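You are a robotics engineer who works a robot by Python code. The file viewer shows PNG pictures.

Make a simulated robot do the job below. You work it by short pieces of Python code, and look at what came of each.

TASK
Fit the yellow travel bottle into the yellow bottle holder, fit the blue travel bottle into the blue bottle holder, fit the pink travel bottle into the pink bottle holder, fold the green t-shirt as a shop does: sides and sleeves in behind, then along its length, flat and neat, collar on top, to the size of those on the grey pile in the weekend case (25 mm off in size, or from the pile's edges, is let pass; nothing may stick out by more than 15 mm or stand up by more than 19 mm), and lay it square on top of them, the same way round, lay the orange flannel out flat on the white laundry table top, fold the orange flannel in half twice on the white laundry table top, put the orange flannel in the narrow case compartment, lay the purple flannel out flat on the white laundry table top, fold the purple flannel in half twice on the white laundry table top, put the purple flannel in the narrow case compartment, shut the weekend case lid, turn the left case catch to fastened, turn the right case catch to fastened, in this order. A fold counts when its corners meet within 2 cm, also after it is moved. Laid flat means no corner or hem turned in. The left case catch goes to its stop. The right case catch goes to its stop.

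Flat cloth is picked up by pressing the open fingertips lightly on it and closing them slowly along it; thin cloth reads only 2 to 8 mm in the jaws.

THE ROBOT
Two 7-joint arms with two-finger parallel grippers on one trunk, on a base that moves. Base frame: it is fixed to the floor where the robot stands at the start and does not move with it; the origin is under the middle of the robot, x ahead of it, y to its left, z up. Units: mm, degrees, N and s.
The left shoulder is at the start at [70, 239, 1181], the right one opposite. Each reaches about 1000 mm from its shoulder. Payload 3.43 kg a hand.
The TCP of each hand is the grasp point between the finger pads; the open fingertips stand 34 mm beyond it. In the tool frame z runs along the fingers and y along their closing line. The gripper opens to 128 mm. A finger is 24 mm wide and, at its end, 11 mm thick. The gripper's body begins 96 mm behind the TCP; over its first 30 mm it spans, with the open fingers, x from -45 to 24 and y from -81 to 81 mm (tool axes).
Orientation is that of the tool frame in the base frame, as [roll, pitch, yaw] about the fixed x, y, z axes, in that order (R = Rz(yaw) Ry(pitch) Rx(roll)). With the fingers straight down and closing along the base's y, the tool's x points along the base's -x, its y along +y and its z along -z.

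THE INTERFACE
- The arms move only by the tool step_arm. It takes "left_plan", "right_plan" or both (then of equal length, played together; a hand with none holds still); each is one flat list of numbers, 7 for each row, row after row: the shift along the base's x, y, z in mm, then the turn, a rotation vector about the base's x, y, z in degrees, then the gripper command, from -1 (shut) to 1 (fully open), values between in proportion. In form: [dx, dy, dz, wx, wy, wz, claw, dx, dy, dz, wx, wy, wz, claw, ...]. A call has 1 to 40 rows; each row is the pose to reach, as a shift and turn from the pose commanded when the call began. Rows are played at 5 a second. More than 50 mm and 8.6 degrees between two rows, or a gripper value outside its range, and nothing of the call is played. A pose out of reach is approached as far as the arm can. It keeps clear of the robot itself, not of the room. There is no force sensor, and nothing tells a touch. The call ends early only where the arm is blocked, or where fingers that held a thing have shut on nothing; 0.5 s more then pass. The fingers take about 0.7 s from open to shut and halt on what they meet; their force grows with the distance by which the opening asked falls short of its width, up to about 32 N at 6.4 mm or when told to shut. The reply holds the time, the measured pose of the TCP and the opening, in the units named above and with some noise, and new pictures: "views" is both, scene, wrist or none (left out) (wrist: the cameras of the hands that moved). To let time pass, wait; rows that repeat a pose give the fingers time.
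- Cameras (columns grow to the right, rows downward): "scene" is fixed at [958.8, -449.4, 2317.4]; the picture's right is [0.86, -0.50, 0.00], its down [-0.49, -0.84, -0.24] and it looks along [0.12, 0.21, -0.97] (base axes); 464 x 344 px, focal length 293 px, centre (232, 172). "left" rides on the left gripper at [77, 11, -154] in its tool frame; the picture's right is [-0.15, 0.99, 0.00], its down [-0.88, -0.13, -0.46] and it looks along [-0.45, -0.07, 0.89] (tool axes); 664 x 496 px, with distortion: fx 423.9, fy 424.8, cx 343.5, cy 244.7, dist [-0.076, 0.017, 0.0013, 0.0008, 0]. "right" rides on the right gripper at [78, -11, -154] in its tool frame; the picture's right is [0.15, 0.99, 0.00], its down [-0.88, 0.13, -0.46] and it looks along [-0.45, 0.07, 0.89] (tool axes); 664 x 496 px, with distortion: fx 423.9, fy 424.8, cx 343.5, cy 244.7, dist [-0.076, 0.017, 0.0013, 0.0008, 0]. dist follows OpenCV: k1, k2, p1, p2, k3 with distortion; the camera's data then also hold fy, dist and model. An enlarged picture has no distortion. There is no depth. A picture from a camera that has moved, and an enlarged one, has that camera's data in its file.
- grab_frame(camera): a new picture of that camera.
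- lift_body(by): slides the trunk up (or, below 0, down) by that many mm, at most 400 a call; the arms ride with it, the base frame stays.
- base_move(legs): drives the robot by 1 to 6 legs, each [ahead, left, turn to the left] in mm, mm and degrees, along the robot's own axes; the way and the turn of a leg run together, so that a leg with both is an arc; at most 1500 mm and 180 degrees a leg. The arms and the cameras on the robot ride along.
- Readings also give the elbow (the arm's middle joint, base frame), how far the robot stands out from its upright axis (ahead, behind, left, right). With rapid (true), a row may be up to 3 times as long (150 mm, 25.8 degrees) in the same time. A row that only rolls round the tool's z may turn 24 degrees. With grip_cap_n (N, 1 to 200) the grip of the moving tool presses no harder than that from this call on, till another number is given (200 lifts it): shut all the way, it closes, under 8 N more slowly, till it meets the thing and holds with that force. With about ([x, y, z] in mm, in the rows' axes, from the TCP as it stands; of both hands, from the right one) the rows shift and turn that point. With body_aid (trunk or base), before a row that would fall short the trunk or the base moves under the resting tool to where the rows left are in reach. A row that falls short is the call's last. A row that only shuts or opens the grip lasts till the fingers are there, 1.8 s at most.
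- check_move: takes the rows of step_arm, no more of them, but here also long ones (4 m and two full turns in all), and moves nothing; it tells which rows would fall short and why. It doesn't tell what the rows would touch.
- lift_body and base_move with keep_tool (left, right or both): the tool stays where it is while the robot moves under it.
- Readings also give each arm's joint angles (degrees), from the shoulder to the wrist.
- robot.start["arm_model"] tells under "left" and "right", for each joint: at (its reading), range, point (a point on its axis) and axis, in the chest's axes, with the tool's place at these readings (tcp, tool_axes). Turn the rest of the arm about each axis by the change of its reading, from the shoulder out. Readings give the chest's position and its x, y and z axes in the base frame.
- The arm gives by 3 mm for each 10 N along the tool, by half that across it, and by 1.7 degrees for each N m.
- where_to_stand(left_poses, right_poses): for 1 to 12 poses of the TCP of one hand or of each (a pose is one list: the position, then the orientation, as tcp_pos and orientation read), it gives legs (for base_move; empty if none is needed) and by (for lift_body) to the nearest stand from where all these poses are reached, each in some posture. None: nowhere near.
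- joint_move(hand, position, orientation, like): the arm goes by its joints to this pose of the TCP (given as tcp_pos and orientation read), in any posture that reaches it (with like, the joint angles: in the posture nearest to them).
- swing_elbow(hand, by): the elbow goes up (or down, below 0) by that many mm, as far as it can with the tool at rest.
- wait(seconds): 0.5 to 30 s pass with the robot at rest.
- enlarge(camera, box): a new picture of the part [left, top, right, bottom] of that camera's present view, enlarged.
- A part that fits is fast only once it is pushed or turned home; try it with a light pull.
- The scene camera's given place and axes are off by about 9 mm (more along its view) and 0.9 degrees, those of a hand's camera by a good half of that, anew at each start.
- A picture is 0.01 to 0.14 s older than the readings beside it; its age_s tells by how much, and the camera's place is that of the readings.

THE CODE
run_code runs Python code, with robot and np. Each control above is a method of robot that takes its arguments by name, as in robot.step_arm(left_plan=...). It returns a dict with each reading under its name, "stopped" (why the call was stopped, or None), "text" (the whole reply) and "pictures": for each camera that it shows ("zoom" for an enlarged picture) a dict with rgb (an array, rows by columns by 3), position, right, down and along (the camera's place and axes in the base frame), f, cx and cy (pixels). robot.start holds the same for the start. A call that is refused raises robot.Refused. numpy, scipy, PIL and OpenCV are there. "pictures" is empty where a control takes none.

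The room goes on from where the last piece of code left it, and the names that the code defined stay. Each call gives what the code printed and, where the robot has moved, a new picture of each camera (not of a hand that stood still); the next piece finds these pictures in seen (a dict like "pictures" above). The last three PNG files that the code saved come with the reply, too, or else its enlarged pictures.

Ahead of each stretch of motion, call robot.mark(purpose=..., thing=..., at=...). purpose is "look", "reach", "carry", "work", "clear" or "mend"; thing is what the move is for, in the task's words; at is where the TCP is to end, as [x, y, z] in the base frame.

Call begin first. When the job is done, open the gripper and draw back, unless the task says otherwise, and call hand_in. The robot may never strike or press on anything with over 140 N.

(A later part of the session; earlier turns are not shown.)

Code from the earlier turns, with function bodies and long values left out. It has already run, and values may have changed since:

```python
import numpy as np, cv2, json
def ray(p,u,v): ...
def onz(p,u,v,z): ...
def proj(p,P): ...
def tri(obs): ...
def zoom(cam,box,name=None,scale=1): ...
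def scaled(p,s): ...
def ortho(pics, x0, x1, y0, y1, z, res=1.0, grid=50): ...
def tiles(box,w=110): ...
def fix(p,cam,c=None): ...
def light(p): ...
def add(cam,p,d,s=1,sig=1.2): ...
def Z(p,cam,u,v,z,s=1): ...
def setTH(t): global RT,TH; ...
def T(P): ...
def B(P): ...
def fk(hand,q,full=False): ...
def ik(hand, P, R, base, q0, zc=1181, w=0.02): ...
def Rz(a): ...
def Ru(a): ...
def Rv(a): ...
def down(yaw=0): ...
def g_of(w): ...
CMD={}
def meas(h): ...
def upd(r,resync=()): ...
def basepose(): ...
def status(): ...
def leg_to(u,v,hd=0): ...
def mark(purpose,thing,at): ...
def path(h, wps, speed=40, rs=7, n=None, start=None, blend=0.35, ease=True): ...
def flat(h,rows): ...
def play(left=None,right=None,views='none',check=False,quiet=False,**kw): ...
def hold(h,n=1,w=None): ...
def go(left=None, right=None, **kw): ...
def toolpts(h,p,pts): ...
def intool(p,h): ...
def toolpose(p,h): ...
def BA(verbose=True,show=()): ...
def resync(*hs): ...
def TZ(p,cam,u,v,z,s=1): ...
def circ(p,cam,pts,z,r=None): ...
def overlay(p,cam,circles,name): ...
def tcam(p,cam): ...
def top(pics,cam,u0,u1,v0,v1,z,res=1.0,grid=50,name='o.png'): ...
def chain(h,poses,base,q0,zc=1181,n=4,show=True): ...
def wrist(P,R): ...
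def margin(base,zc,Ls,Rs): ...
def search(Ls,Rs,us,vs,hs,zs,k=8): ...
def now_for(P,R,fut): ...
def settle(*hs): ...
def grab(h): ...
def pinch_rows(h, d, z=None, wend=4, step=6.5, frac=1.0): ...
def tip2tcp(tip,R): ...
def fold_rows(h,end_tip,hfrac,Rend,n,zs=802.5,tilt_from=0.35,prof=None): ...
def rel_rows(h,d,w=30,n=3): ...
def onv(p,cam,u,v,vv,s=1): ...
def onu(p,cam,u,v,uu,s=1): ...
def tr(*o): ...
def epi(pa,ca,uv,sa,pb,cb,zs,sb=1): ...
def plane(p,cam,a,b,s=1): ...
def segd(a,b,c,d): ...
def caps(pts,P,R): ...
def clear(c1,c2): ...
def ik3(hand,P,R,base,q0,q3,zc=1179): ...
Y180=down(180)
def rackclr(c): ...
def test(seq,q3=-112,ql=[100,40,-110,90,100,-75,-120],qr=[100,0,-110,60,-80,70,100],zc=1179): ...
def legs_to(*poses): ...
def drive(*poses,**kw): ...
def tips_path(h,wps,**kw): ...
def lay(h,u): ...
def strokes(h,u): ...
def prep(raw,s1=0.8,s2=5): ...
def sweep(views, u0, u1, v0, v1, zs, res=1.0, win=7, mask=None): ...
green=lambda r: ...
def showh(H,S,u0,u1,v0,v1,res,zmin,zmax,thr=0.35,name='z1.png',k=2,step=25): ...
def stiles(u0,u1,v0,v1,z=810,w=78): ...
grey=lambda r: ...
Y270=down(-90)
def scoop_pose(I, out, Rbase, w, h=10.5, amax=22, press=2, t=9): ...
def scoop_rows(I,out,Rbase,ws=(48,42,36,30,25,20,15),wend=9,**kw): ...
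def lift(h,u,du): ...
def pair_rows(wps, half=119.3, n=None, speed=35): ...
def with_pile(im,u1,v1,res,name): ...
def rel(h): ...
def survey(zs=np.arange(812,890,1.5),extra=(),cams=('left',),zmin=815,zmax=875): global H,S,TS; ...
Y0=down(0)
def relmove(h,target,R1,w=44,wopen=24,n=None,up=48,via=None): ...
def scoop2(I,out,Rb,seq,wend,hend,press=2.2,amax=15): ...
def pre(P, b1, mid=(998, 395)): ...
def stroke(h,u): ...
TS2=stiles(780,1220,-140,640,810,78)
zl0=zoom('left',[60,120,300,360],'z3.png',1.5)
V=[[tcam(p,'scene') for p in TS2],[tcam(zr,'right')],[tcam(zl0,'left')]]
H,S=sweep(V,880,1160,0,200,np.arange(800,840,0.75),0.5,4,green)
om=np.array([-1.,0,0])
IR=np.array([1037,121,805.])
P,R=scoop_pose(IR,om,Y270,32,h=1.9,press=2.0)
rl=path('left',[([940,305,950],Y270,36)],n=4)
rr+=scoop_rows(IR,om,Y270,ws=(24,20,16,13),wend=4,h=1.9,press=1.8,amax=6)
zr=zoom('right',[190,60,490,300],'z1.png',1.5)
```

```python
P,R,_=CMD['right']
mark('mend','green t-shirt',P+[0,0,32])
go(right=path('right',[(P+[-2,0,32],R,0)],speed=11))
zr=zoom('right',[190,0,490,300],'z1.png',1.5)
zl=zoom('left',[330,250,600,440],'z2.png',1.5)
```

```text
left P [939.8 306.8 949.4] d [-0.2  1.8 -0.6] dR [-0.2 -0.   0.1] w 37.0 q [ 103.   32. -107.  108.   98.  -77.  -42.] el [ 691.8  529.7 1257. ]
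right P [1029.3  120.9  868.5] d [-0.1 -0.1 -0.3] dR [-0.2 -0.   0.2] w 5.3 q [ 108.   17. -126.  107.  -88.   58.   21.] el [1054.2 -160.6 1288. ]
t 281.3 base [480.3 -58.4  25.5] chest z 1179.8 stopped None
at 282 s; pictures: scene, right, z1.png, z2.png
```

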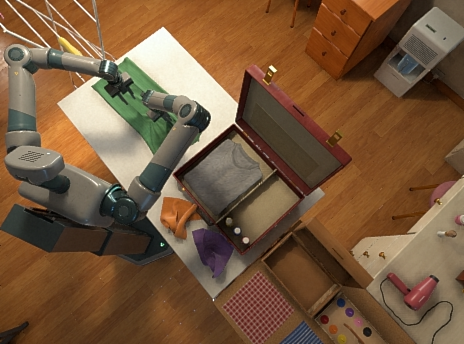

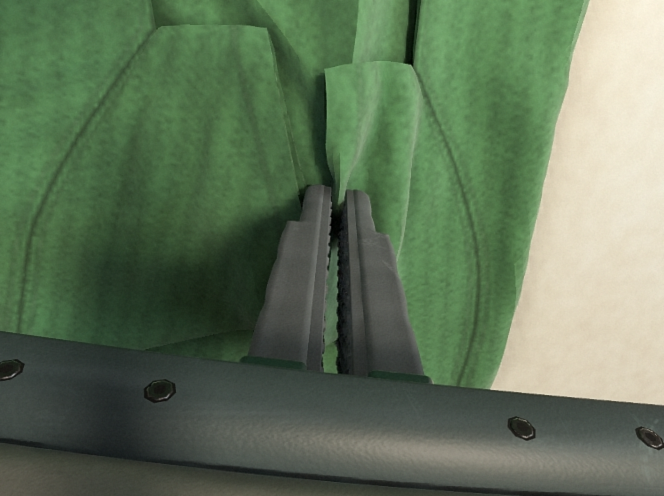

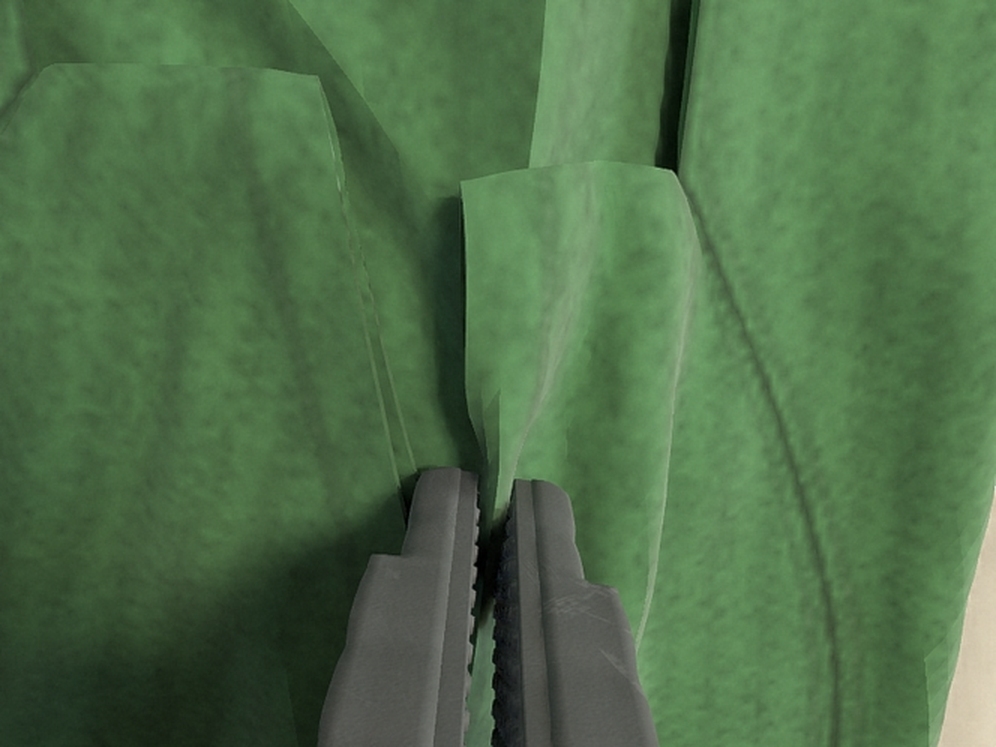

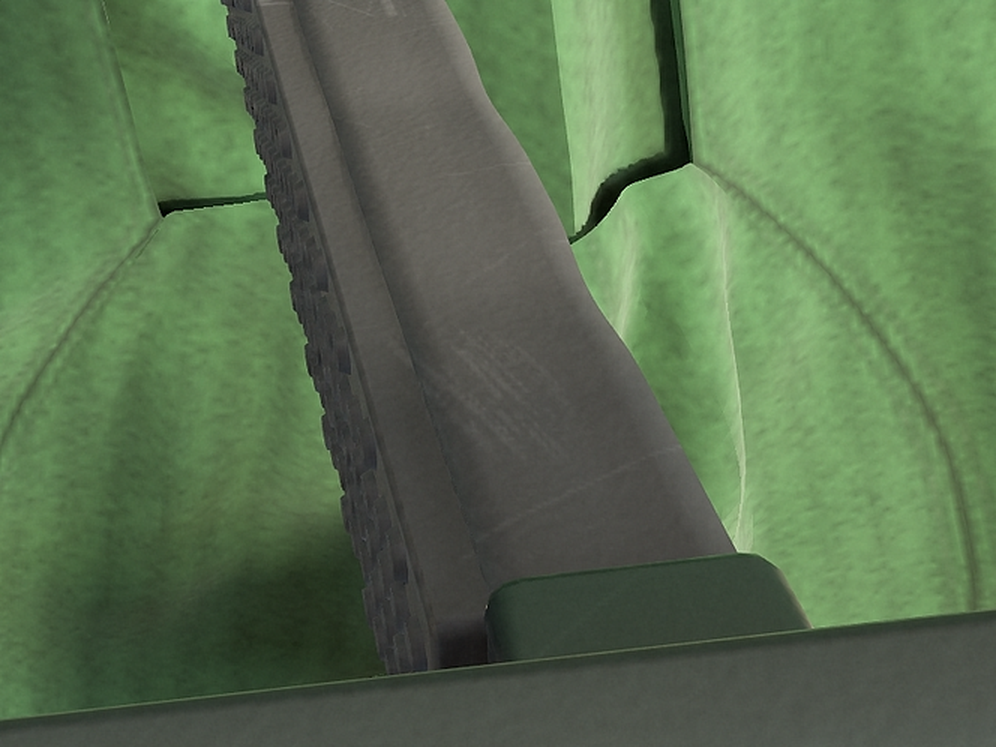

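```python
P,R=scoop_pose(IR,om,Y270,4,h=1.9,press=1.8,amax=6)
mark('mend','green t-shirt',P)
rr=path('right',[(P,R,0)],speed=11)
rr+=[scoop_pose(IR,om,Y270,w,h=2.1,press=1.8,amax=6)+(float(w),) for w in (13,18,23,28,32,32)]
P1,R1=rr[-1][:2]
rr+=[(P1+[0,0,6],R1,32.),(P1+[0,0,20],Y270,32.),(P1+[0,-4,38],Y270,32.),(P1+[0,-8,45],Y270,32.)]
go(right=rr)
zr=zoom('right',[190,0,490,300],'z1.png',1.5)
a,_=top([grab('right')],'right',820,1180,-40,220,808,0.45,grid=20,name='z2.png')
```

```text
left P [939.9 306.7 949.5] d [-0.1  1.7 -0.5] dR [-0.2 -0.   0.1] w 37.0 q [ 103.   32. -107.  108.   98.  -77.  -42.] el [ 691.8  529.7 1257. ]
right P [1019.5  113.3  880.7] d [ 0.3  0.3 -0.6] dR [-0.2  0.2  0.2] w 31.7 q [ 107.   20. -124.  106.  -81.   60.   14.] el [1058.7 -180.7 1284. ]
t 285.0 base [480.3 -58.4  25.5] chest z 1180.1 stopped None
at 285 s; pictures: scene, right, z1.png, z2.png
```

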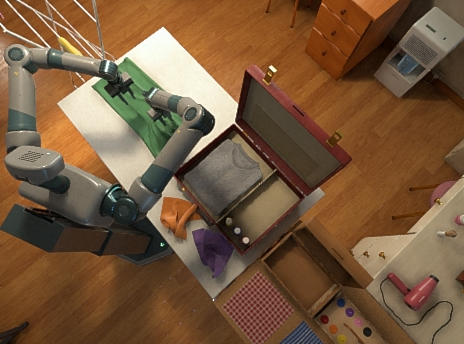

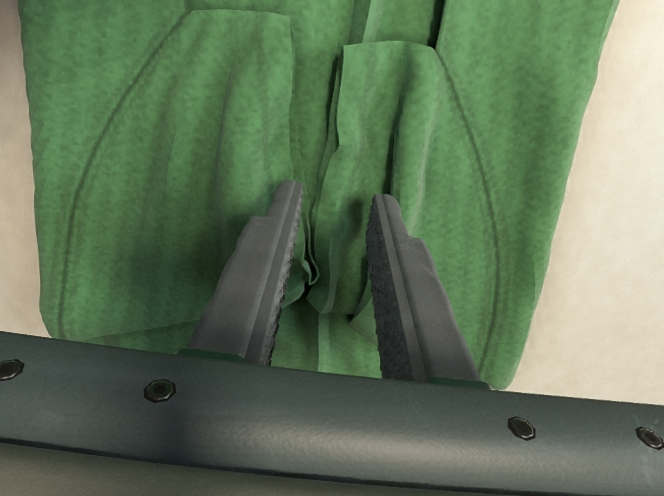

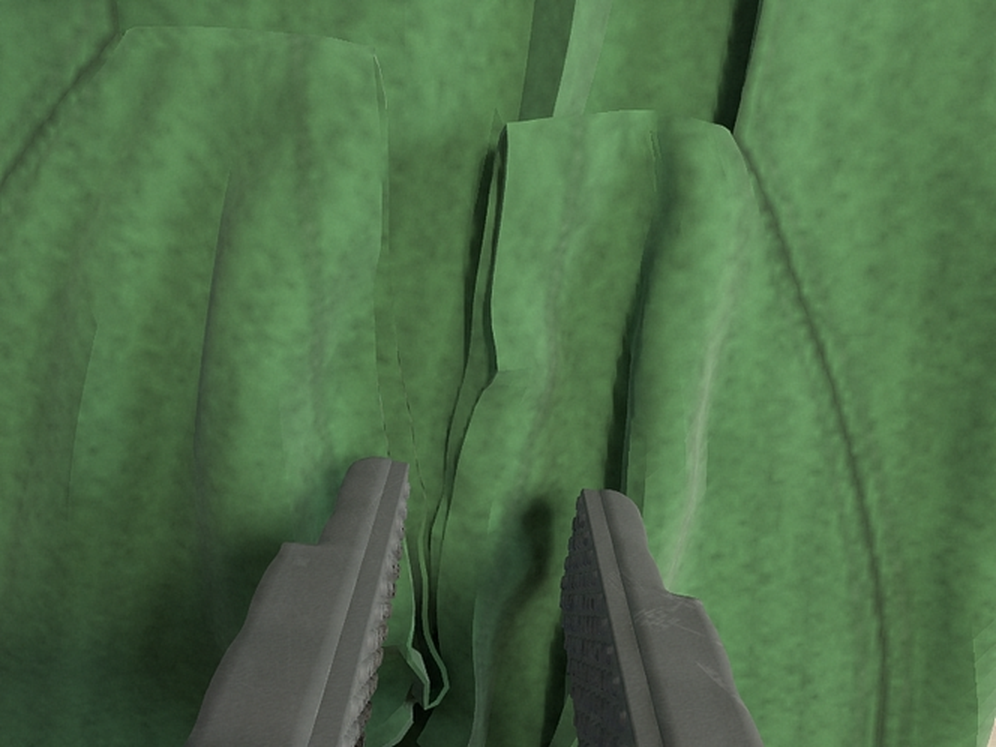

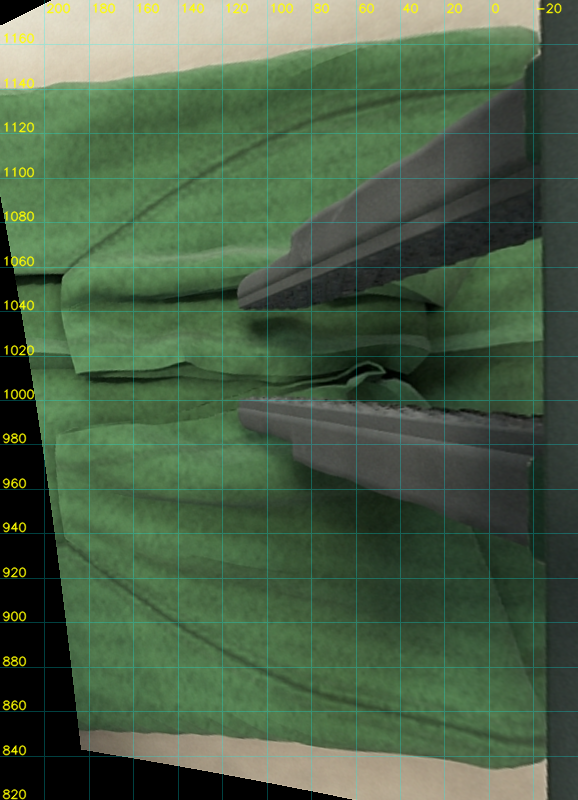

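```python
print(robot.start['arm_model']['left']['range'],robot.start['arm_model']['right']['range'])
zr_a=zoom('right',[230,170,430,340],'z3.png',1.3)
b=basepose()
seq=[(b,np.array([994,58,841.]),Y0,np.array([1170,50,900.]),Y180),
     (b,np.array([790,150,870.]),Y0,np.array([1031,50,840.]),Y180),
     (b,np.array([790,150,870.]),Y0,np.array([930,50,845.]),Y180),
     (b,np.array([1070,55,850.]),Y0,np.array([1230,60,900.]),Y180)]
test(seq,q3=-110,ql=[103,32,-107,108,98,-77,-100],qr=[107,20,-124,106,-81,60,90])
```

```text
[[-66.0, 170.0], [-23.0, 147.0], [-147.0, 147.0], [2.0, 144.0], [-164.0, 164.0], [-115.0, 115.0], [-172.0, 172.0]] [[-66.0, 170.0], [-23.0, 147.0], [-147.0, 147.0], [2.0, 144.0], [-164.0, 164.0], [-115.0, 115.0], [-172.0, 172.0]]
   [  93.   -1. -110.   93.   92.  -70.   68.] 0 [ 844.  338. 1192.] | [  98.   32. -110.   87.  -82.   75.   79.] 0 [1074. -263. 1221.] clr 74 rack 292
   [  95.   20. -110.  136.   80.  -74.   91.] 0 [ 763.  472. 1204.] | [  92.   33. -110.  111.  -95.   72.  104.] 0 [1076. -267. 1184.] clr 156 rack 158
   [  95.   20. -110.  136.   80.  -74.   91.] 0 [ 763.  472. 1204.] | [  92.   29. -110.  125. -100.   73.  123.] 0 [1077. -237. 1182.] clr 59 rack 158
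   [  93.   -7. -110.   75.   98.  -71.   54.] 0 [ 857.  296. 1190.] | [  96.   28. -110.   72.  -79.   76.   68.] 0 [1075. -230. 1213.] clr 50 rack 334
at 285 s; pictures: z3.png
```

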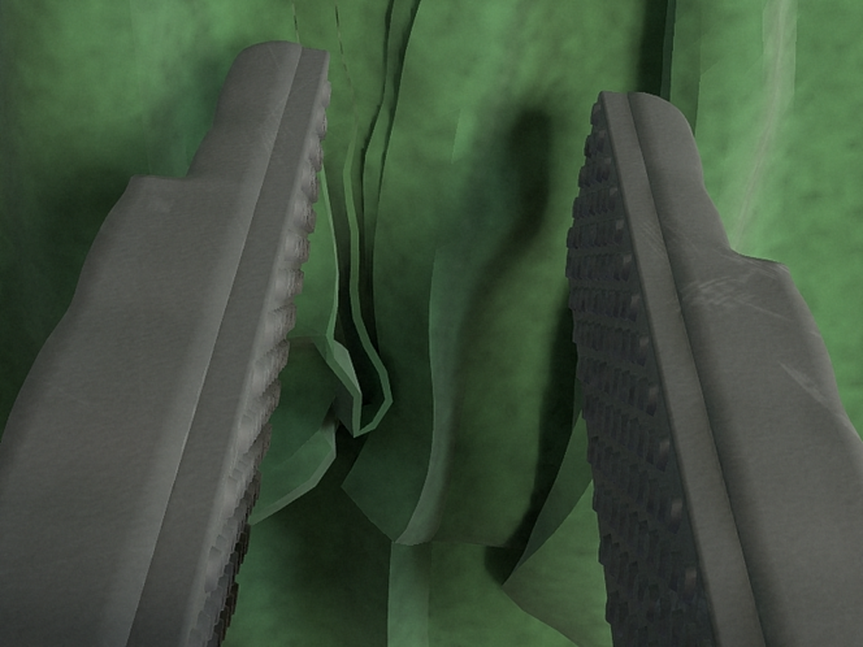

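```python
mark('mend','green t-shirt',[998,58,895])
rr=path('right',[([1080,85,915],down(-120),36),([1175,50,915],Y180,44)],n=17)
rl=path('left',[([935,215,940],down(-50),36),([975,90,915],down(-8),36),([998,58,895],Y0,36)],n=17)
print(min(clear(caps(ik3('left',a[0],a[1],b,[93,-1,-110,93,92,-70,20],-110,1179)[2],a[0],a[1]),caps(ik3('right',c[0],c[1],b,[98,32,-110,87,-82,75,50],-115,1179)[2],c[0],c[1])) for a,c in zip(rl,rr)))
go(left=rl,right=rr)
zl=zoom('left',[220,130,480,330],'z1.png',1.4)
zr=zoom('right',[130,0,530,300],'z2.png',1.4)
```

```text
54.74837981034784
left P [998.3  59.3 894.1] d [ 0.3  1.3 -0.9] dR [ 0.1 -0.1 -0.1] w 37.0 q [ 100.   -1. -109.   95.   98.  -70.   67.] el [ 839.6  338.8 1241. ]
right P [1175.1   49.8  914.8] d [ 0.1 -0.2 -0.2] dR [-0.2  0.1  0.2] w 44.6 q [ 109.   28. -126.   88.  -71.   65.   75.] el [1062.8 -242.4 1288. ]
t 289.6 base [480.3 -58.4  25.5] chest z 1180.1 stopped None
at 290 s; pictures: scene, right, left, z1.png, z2.png
```

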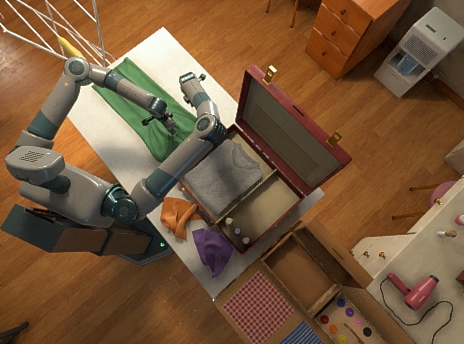

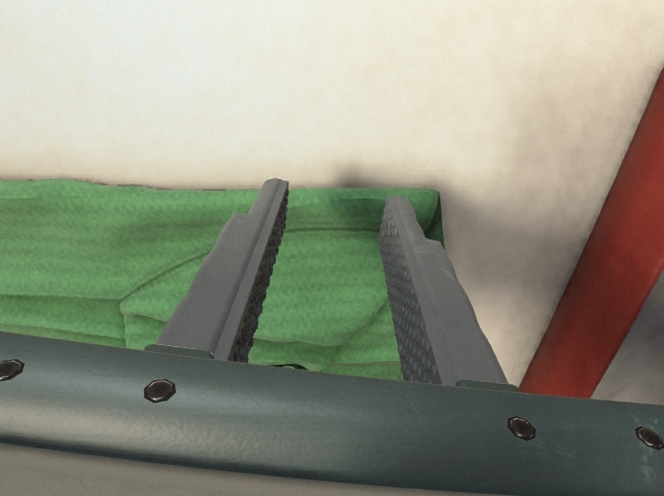

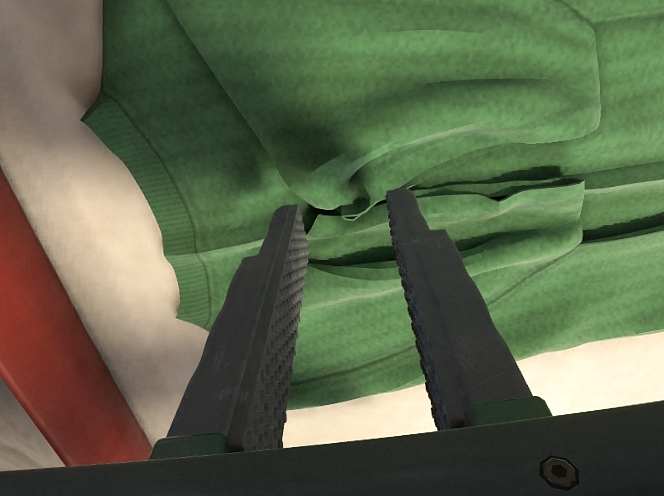

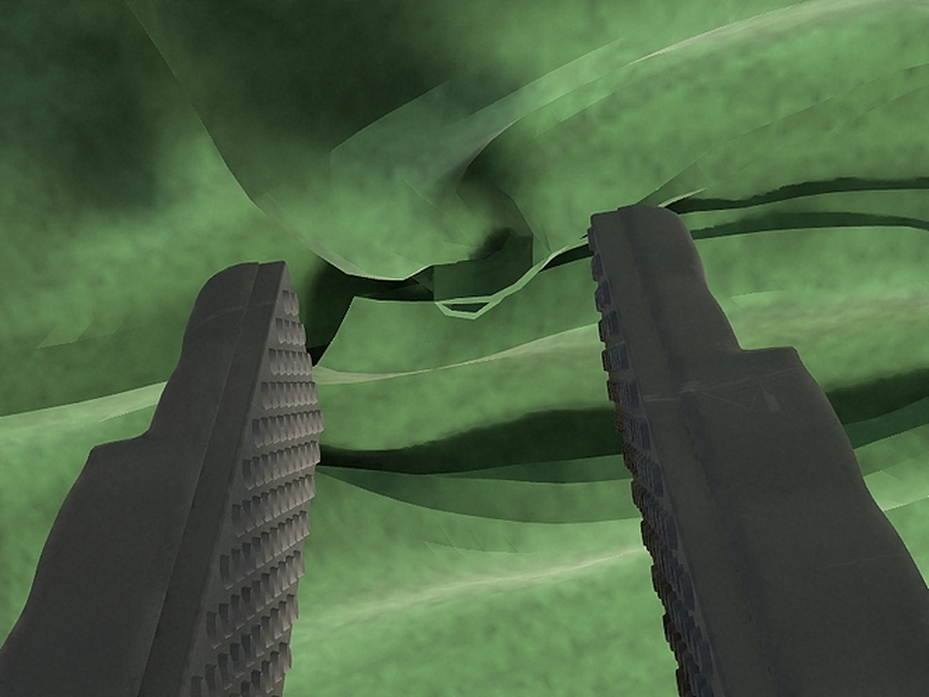

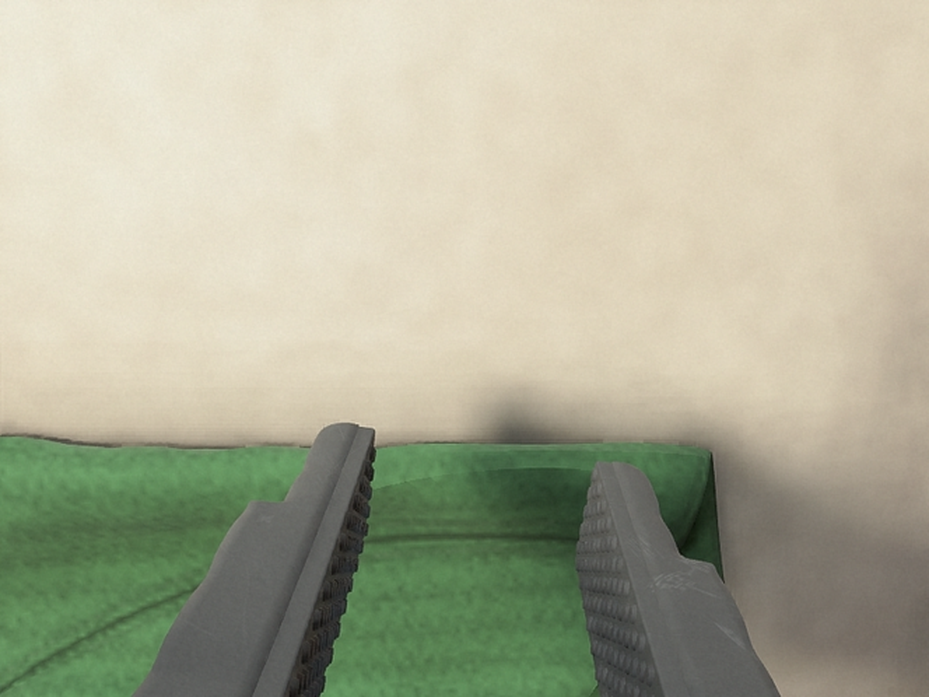

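```python
print(tr((zl,'left',475,317,1.4),(zr_a,'right',391,402,1.3)))
print(tr((zl,'left',437,303,1.4),(zr_a,'right',354,435,1.3)))
print(tr((zl,'left',355,297,1.4),(zr_a,'right',343,486,1.3)),'far corner')
print(tr((zl,'left',405,278,1.4),(zr_a,'right',333,462,1.3)))
print(tr((zl,'left',345,272,1.4),(zr_a,'right',280,505,1.3)))
a,_=top([zl,grab('left')],'left',930,1090,-20,140,812,0.2,grid=10,name='z1.png')
```

```text
(array([1017.2,   60.5,  817.8]), [0.6, 0.6])
(array([1012.3,   55.2,  820.7]), [0.4, 0.4])
(array([1011.7,   41.8,  815.2]), [0.5, 0.5]) far corner
(array([1008.7,   50.2,  820. ]), [1.6, 1.6])
(array([1002.8,   42.7,  824.8]), [0.2, 0.2])
at 290 s; pictures: z1.png
```

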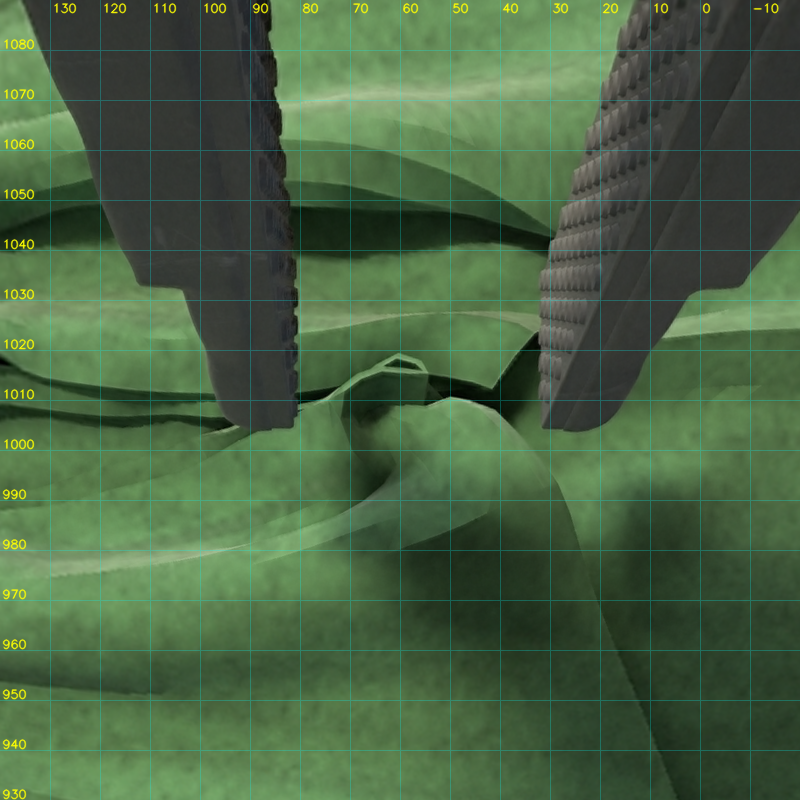

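```python
P=np.array([993,47,842.])
mark('mend','green t-shirt',P)
rl=path('left',[(P+[0,0,22],Y0,38),(P,Y0,38)],speed=[18,11])
rl+=[(P+[0,(38-w)/2*0.8,0],Y0,float(w)) for w in (30,22,14)]+[(P+[0,14,0],Y0,0.)]*2
go(left=rl)
zl=zoom('left',[220,100,480,330],'z1.png',1.4)
```

```text
left P [993.1  61.9 841.3] d [ 0.1  0.9 -0.7] dR [ 0.2  0.1 -0.1] w 3.8 q [  96.   -1. -112.   94.   94.  -67.   68.] el [ 843.3  337.1 1209. ]
right P [1174.9   49.9  914.8] d [-0.1 -0.1 -0.2] dR [-0.2  0.1  0.2] w 44.6 q [ 109.   28. -126.   88.  -71.   65.   75.] el [1062.8 -242.4 1288. ]
t 291.9 base [480.3 -58.4  25.5] chest z 1180.3 stopped None
at 292 s; pictures: scene, left, z1.png
```

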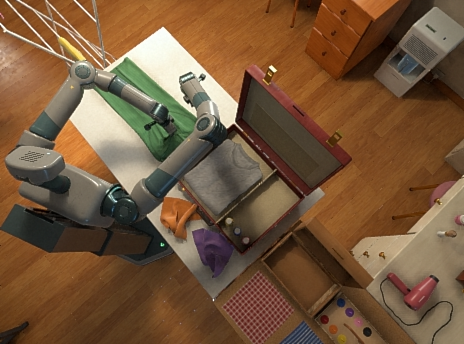

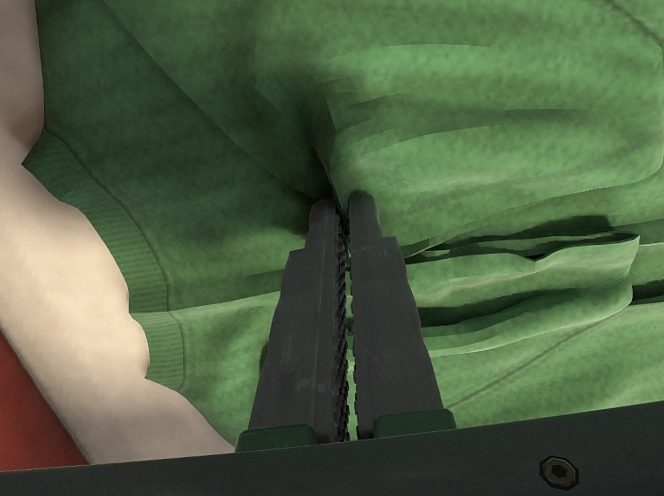

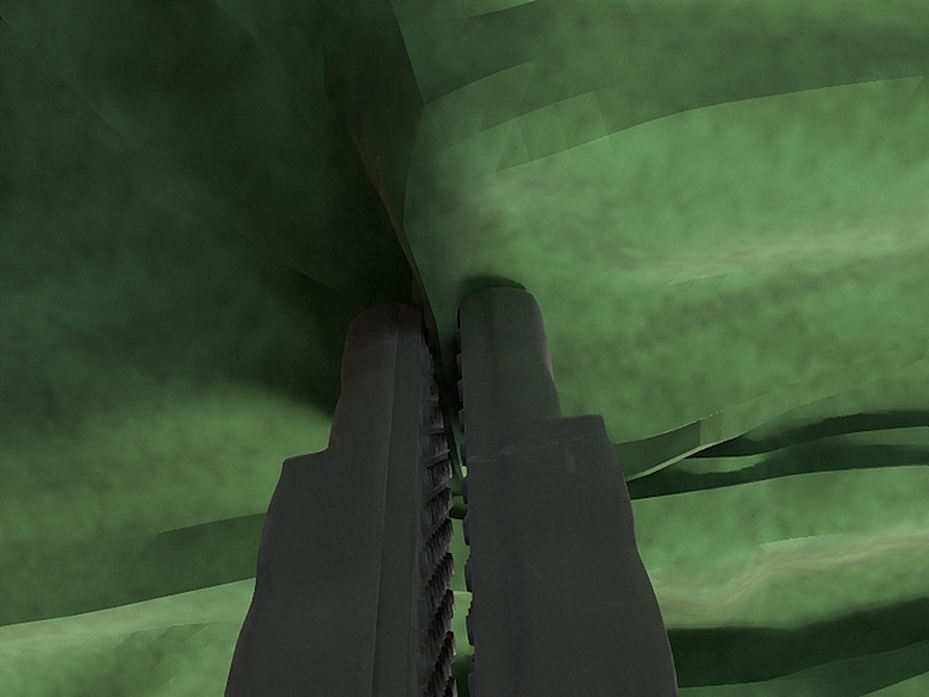

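```python
mark('mend','green t-shirt',[805,148,872])
rl=path('left',[([982,66,872],Y0,0),([900,104,912],Y0,0),([830,136,895],Y0,0),([806,147,872],Y0,0)],speed=[16,24,24,18],n=15)
rr=hold('right',6)+path('right',[([1030,55,895],Y180,44)],n=9)
go(left=rl,right=rr)
zr=zoom('right',[180,100,480,330],'z1.png',1.4)
a,_=top([grab('right')],'right',900,1180,-100,220,808,0.35,grid=20,name='z2.png')
```

```text
left P [806.2 148.2 871.5] d [ 0.2  1.2 -0.5] dR [ 0.1  0.2 -0.1] w 3.8 q [ 101.   17. -116.  134.   82.  -67.   90.] el [ 772.6  453.4 1247. ]
right P [1030.4   55.4  894.9] d [ 0.4  0.4 -0.1] dR [-0.2  0.1  0.2] w 44.6 q [ 110.   28. -125.  113.  -82.   61.  103.] el [1061.3 -240.1 1295. ]
t 295.5 base [480.3 -58.4  25.5] chest z 1180.5 stopped None
at 296 s; pictures: scene, right, left, z1.png, z2.png
```

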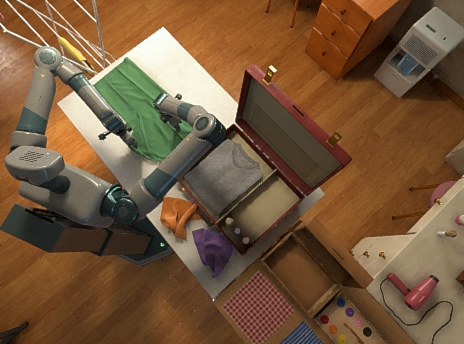

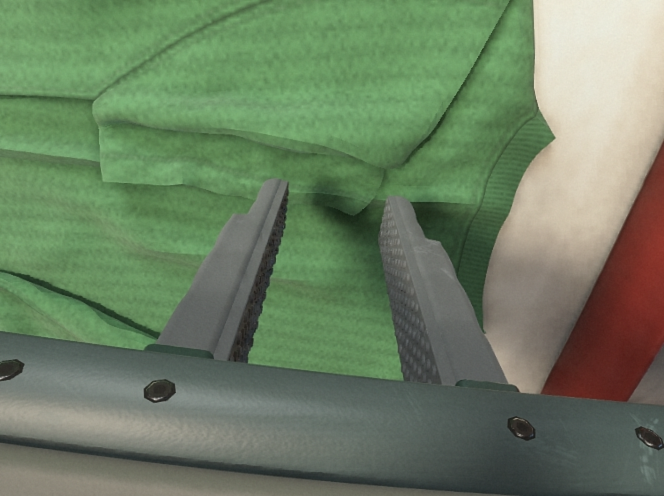

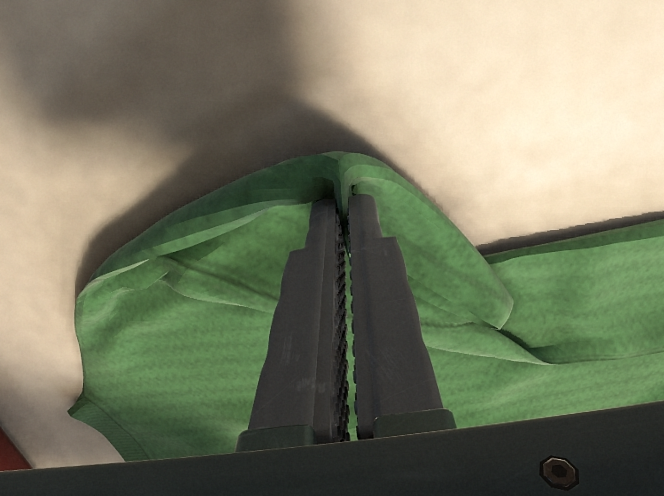

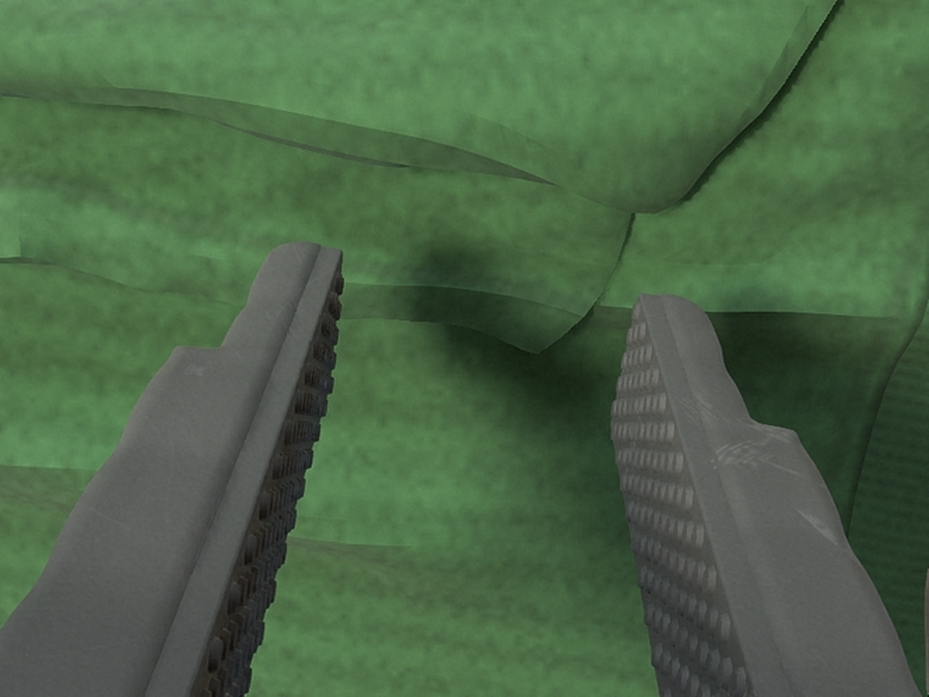

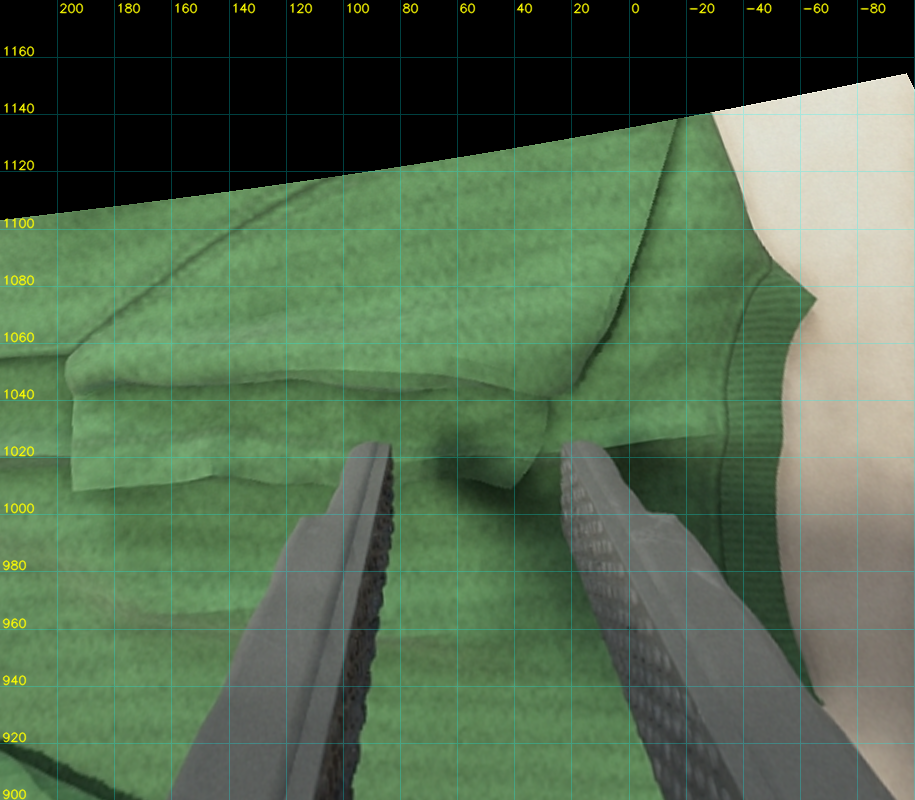

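```python
P=np.array([1026,63,839.])
mark('mend','green t-shirt',P)
go(right=path('right',[(P+[0,0,20],Y180,36),(P,Y180,36)],speed=[18,10])+[(P,Y180,36.)])
zr=zoom('right',[220,130,450,300],'z1.png',1.2)
```

```text
left P [806.1 148.2 871.7] d [ 0.1  1.2 -0.3] dR [ 0.2  0.1 -0.1] w 3.8 q [ 101.   17. -116.  134.   82.  -67.   90.] el [ 772.6  453.4 1247. ]
right P [1025.6   63.1  839.7] d [-0.4  0.1  0.7] dR [ 0.1 -0.2  0.2] w 35.7 q [ 105.   25. -127.  111.  -88.   57.  106.] el [1068.1 -219.  1262. ]
t 297.1 base [480.3 -58.4  25.5] chest z 1179.4 stopped None
at 297 s; pictures: scene, right, z1.png
```

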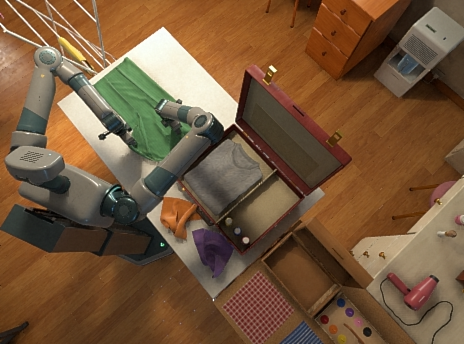

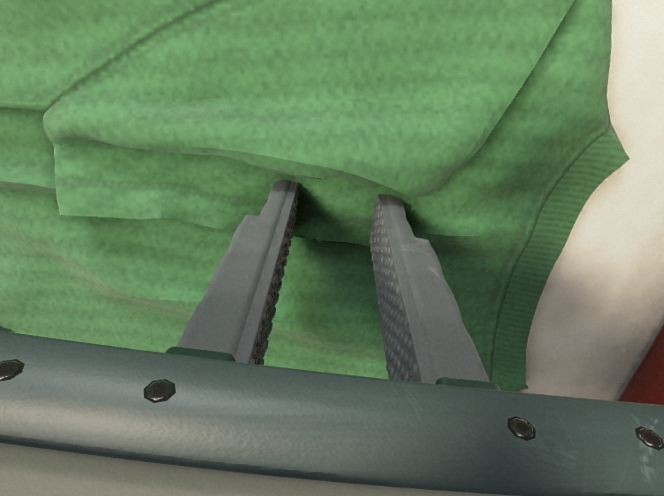

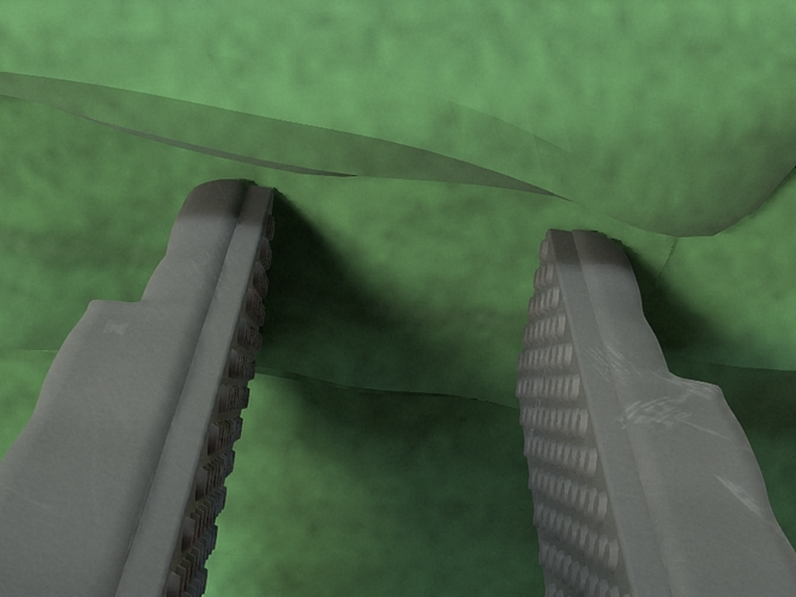

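```python
go(right=pinch_rows('right',[0,1,0],z=838.0,wend=4,step=6))
zr=zoom('right',[200,90,480,300],'z1.png',1.3)
```

```text
left P [806.1 148.2 871.6] d [ 0.1  1.2 -0.4] dR [ 0.1  0.1 -0.1] w 3.8 q [ 101.   17. -116.  134.   82.  -67.   90.] el [ 772.6  453.4 1247. ]
right P [1025.9   78.9  839.3] d [-0.1 -0.1  1.3] dR [-0.   0.1  0.3] w 6.1 q [ 104.   23. -126.  109.  -87.   57.  105.] el [1067.6 -204.7 1259. ]
t 298.6 base [480.3 -58.4  25.5] chest z 1179.4 stopped None
at 299 s; pictures: scene, right, z1.png
```

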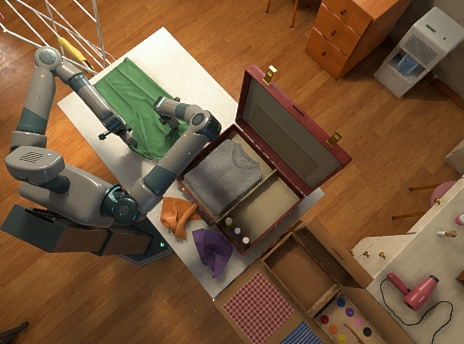

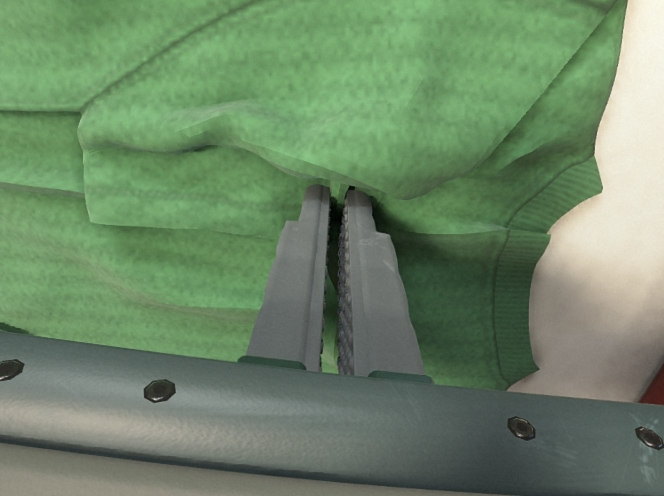

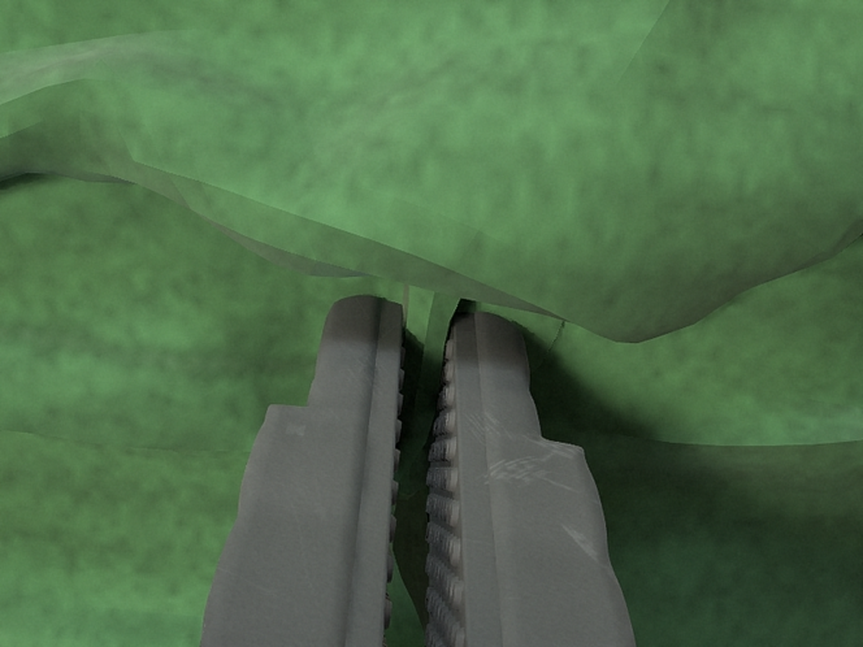

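```python
P0=np.array([1026,63,838.])
rr=[(P0+[0,(36-w)/2,0],Y180,float(w)) for w in (13,19,25,31,37,37)]
P1=rr[-1][0]
rr+=[(P1+[0,0,6],Y180,37.),(P1+[4,2,22],Y180,37.),(P1+[12,6,42],Y180,37.),(P1+[18,9,54],Y180,37.)]
mark('mend','green t-shirt',rr[-1][0])
go(right=rr)
zr=zoom('right',[60,60,600,360],'z1.png',1.5)
a,_=top([grab('right')],'right',900,1180,-100,220,808,0.35,grid=20,name='z2.png')
```

```text
left P [806.2 148.2 871.6] d [ 0.2  1.2 -0.4] dR [ 0.1  0.2 -0.1] w 3.8 q [ 101.   17. -116.  134.   82.  -67.   90.] el [ 773.6  453.2 1247. ]
right P [1044.4   72.1  891.9] d [ 0.4  0.6 -0.1] dR [ 0.2  0.3 -0. ] w 36.7 q [ 108.   26. -124.  108.  -81.   61.  100.] el [1062.4 -228.1 1289. ]
t 301.3 base [480.3 -58.4  25.5] chest z 1180.8 stopped None
at 301 s; pictures: scene, right, z1.png, z2.png
```

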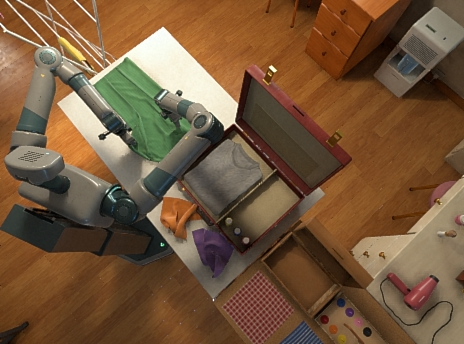

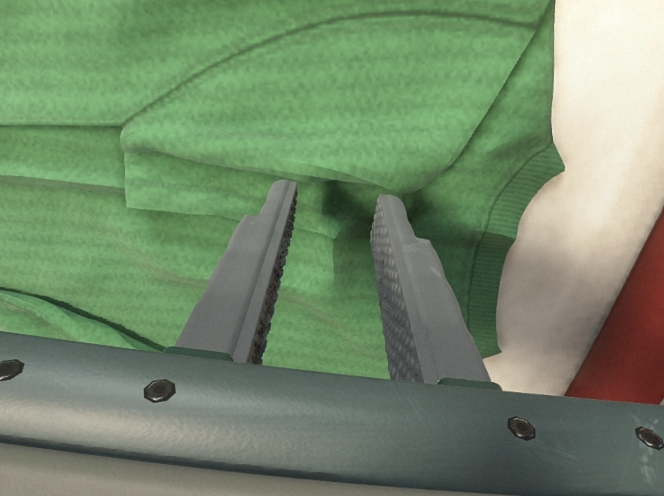

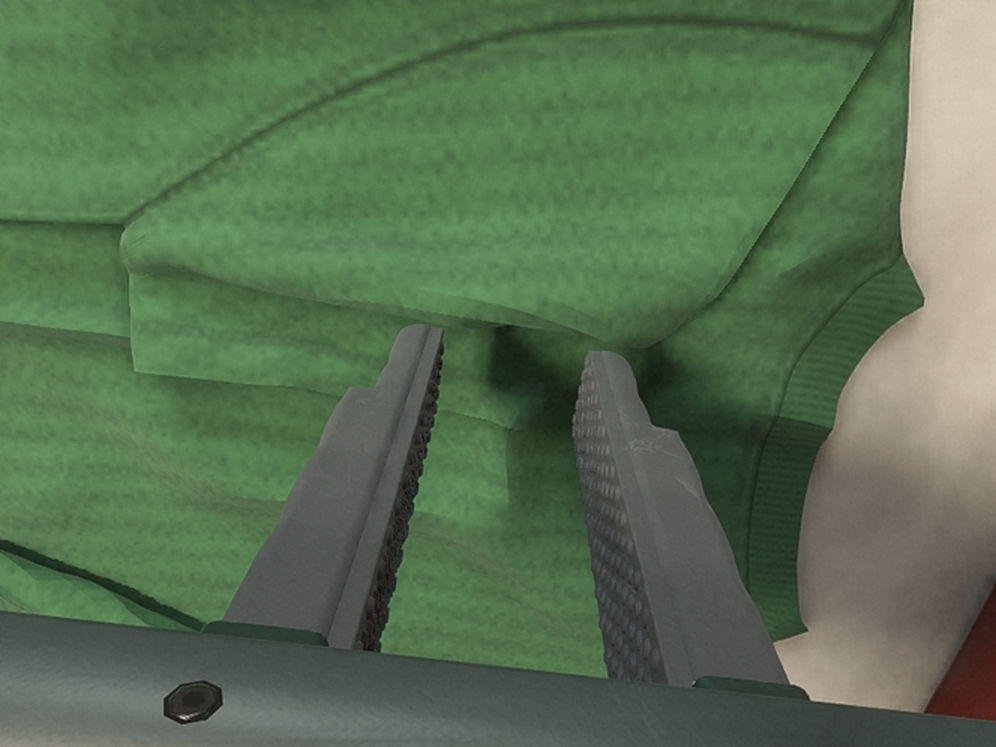

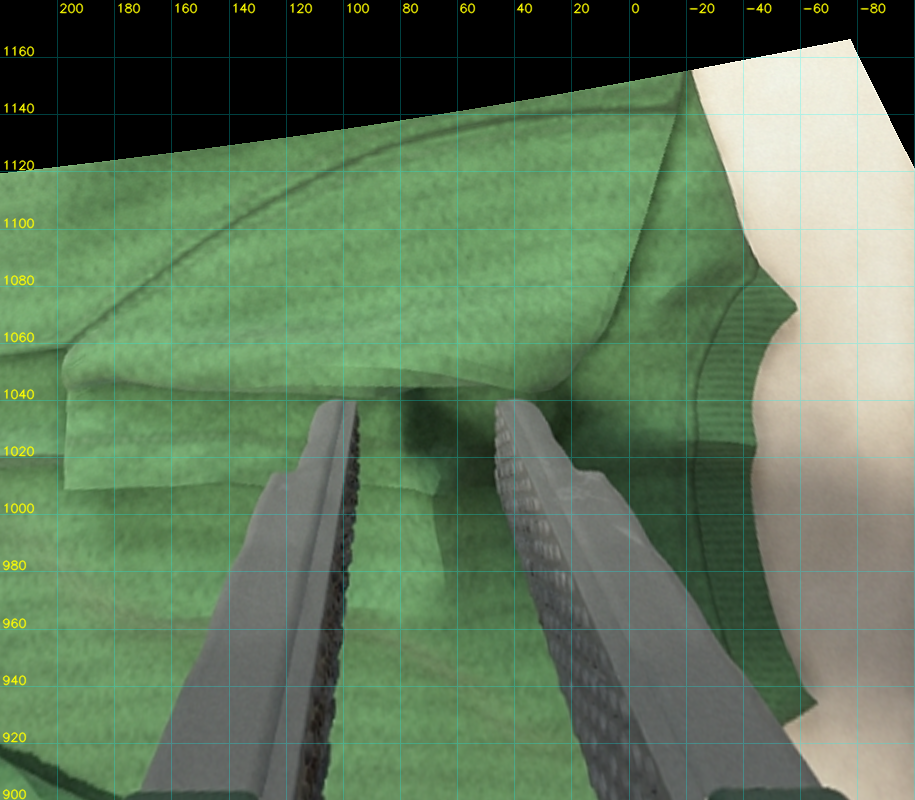

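```python
P=np.array([1056,88,846.5])
mark('mend','green t-shirt',P)
rr=path('right',[(P+[0,0,40],Y270,36),(P,Y270,36)],speed=[18,12],rs=8)
rr+=[(P+[-(36-w)/2*0.6,0,0],Y270,float(w)) for w in (28,20,13)]+[(P+[-9,0,0],Y270,0.)]*2
print(len(rr))
go(right=rr)
zr=zoom('right',[200,20,520,330],'z1.png',1.3)
```

```text
22
left P [806.2 148.3 871.6] d [ 0.2  1.3 -0.4] dR [ 0.1  0.2 -0.1] w 3.8 q [ 101.   17. -116.  134.   82.  -67.   90.] el [ 773.6  453.2 1247. ]
right P [1047.3   88.1  846.4] d [ 0.3  0.1 -0.1] dR [ 0.1  0.2 -0. ] w 3.6 q [ 100.   25. -120.  104.  -87.   63.   12.] el [1072.  -214.6 1238. ]
t 306.1 base [480.3 -58.4  25.5] chest z 1180.7 stopped None
at 306 s; pictures: scene, right, z1.png
```

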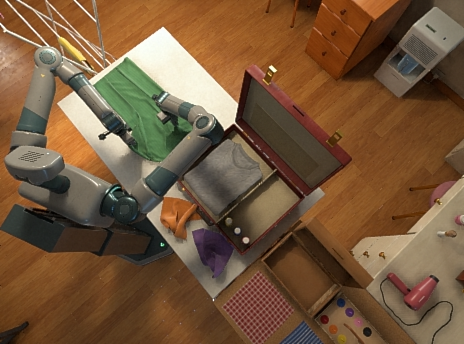

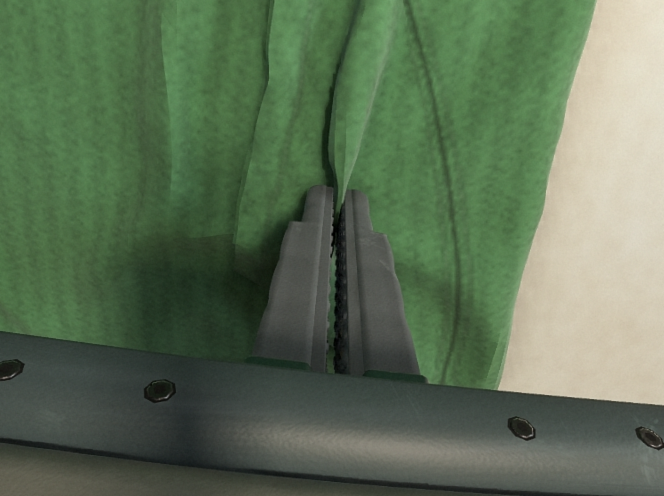

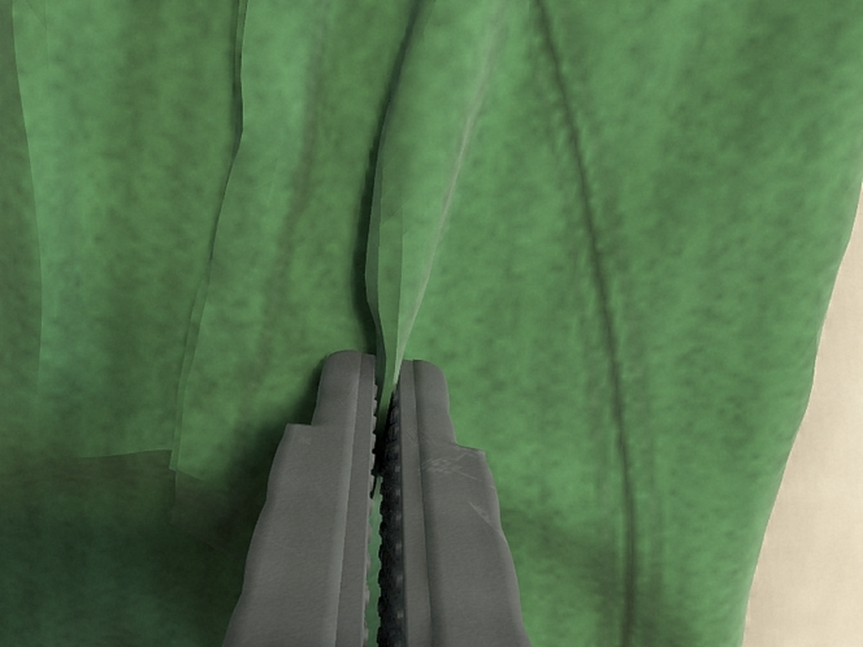

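```python
Rl_=Rv(10)@Y270; print(Rl_[:,2])
mark('mend','green t-shirt',[1012,88,850])
go(right=tips_path('right',[([1040,88,818],Rv(3)@Y270,0),([1006,88,817],Rl_,0)],speed=8))
a,_=top([grab('right')],'right',900,1180,-60,220,808,0.35,grid=20,name='z2.png')
```

```text
[-0.2  0.  -1. ]
left P [806.1 148.2 871.7] d [ 0.1  1.2 -0.3] dR [ 0.1  0.2 -0.1] w 3.8 q [ 101.   17. -116.  134.   82.  -67.   90.] el [ 773.6  453.2 1247. ]
right P [1012.1   88.2  850.8] d [0.2 0.2 0.3] dR [-0.2  0.1 -0. ] w 3.6 q [  98.   26. -117.  104.  -77.   64.    6.] el [1073.9 -221.  1223. ]
t 307.9 base [480.3 -58.4  25.5] chest z 1180.7 stopped None
at 308 s; pictures: scene, right, z2.png
```

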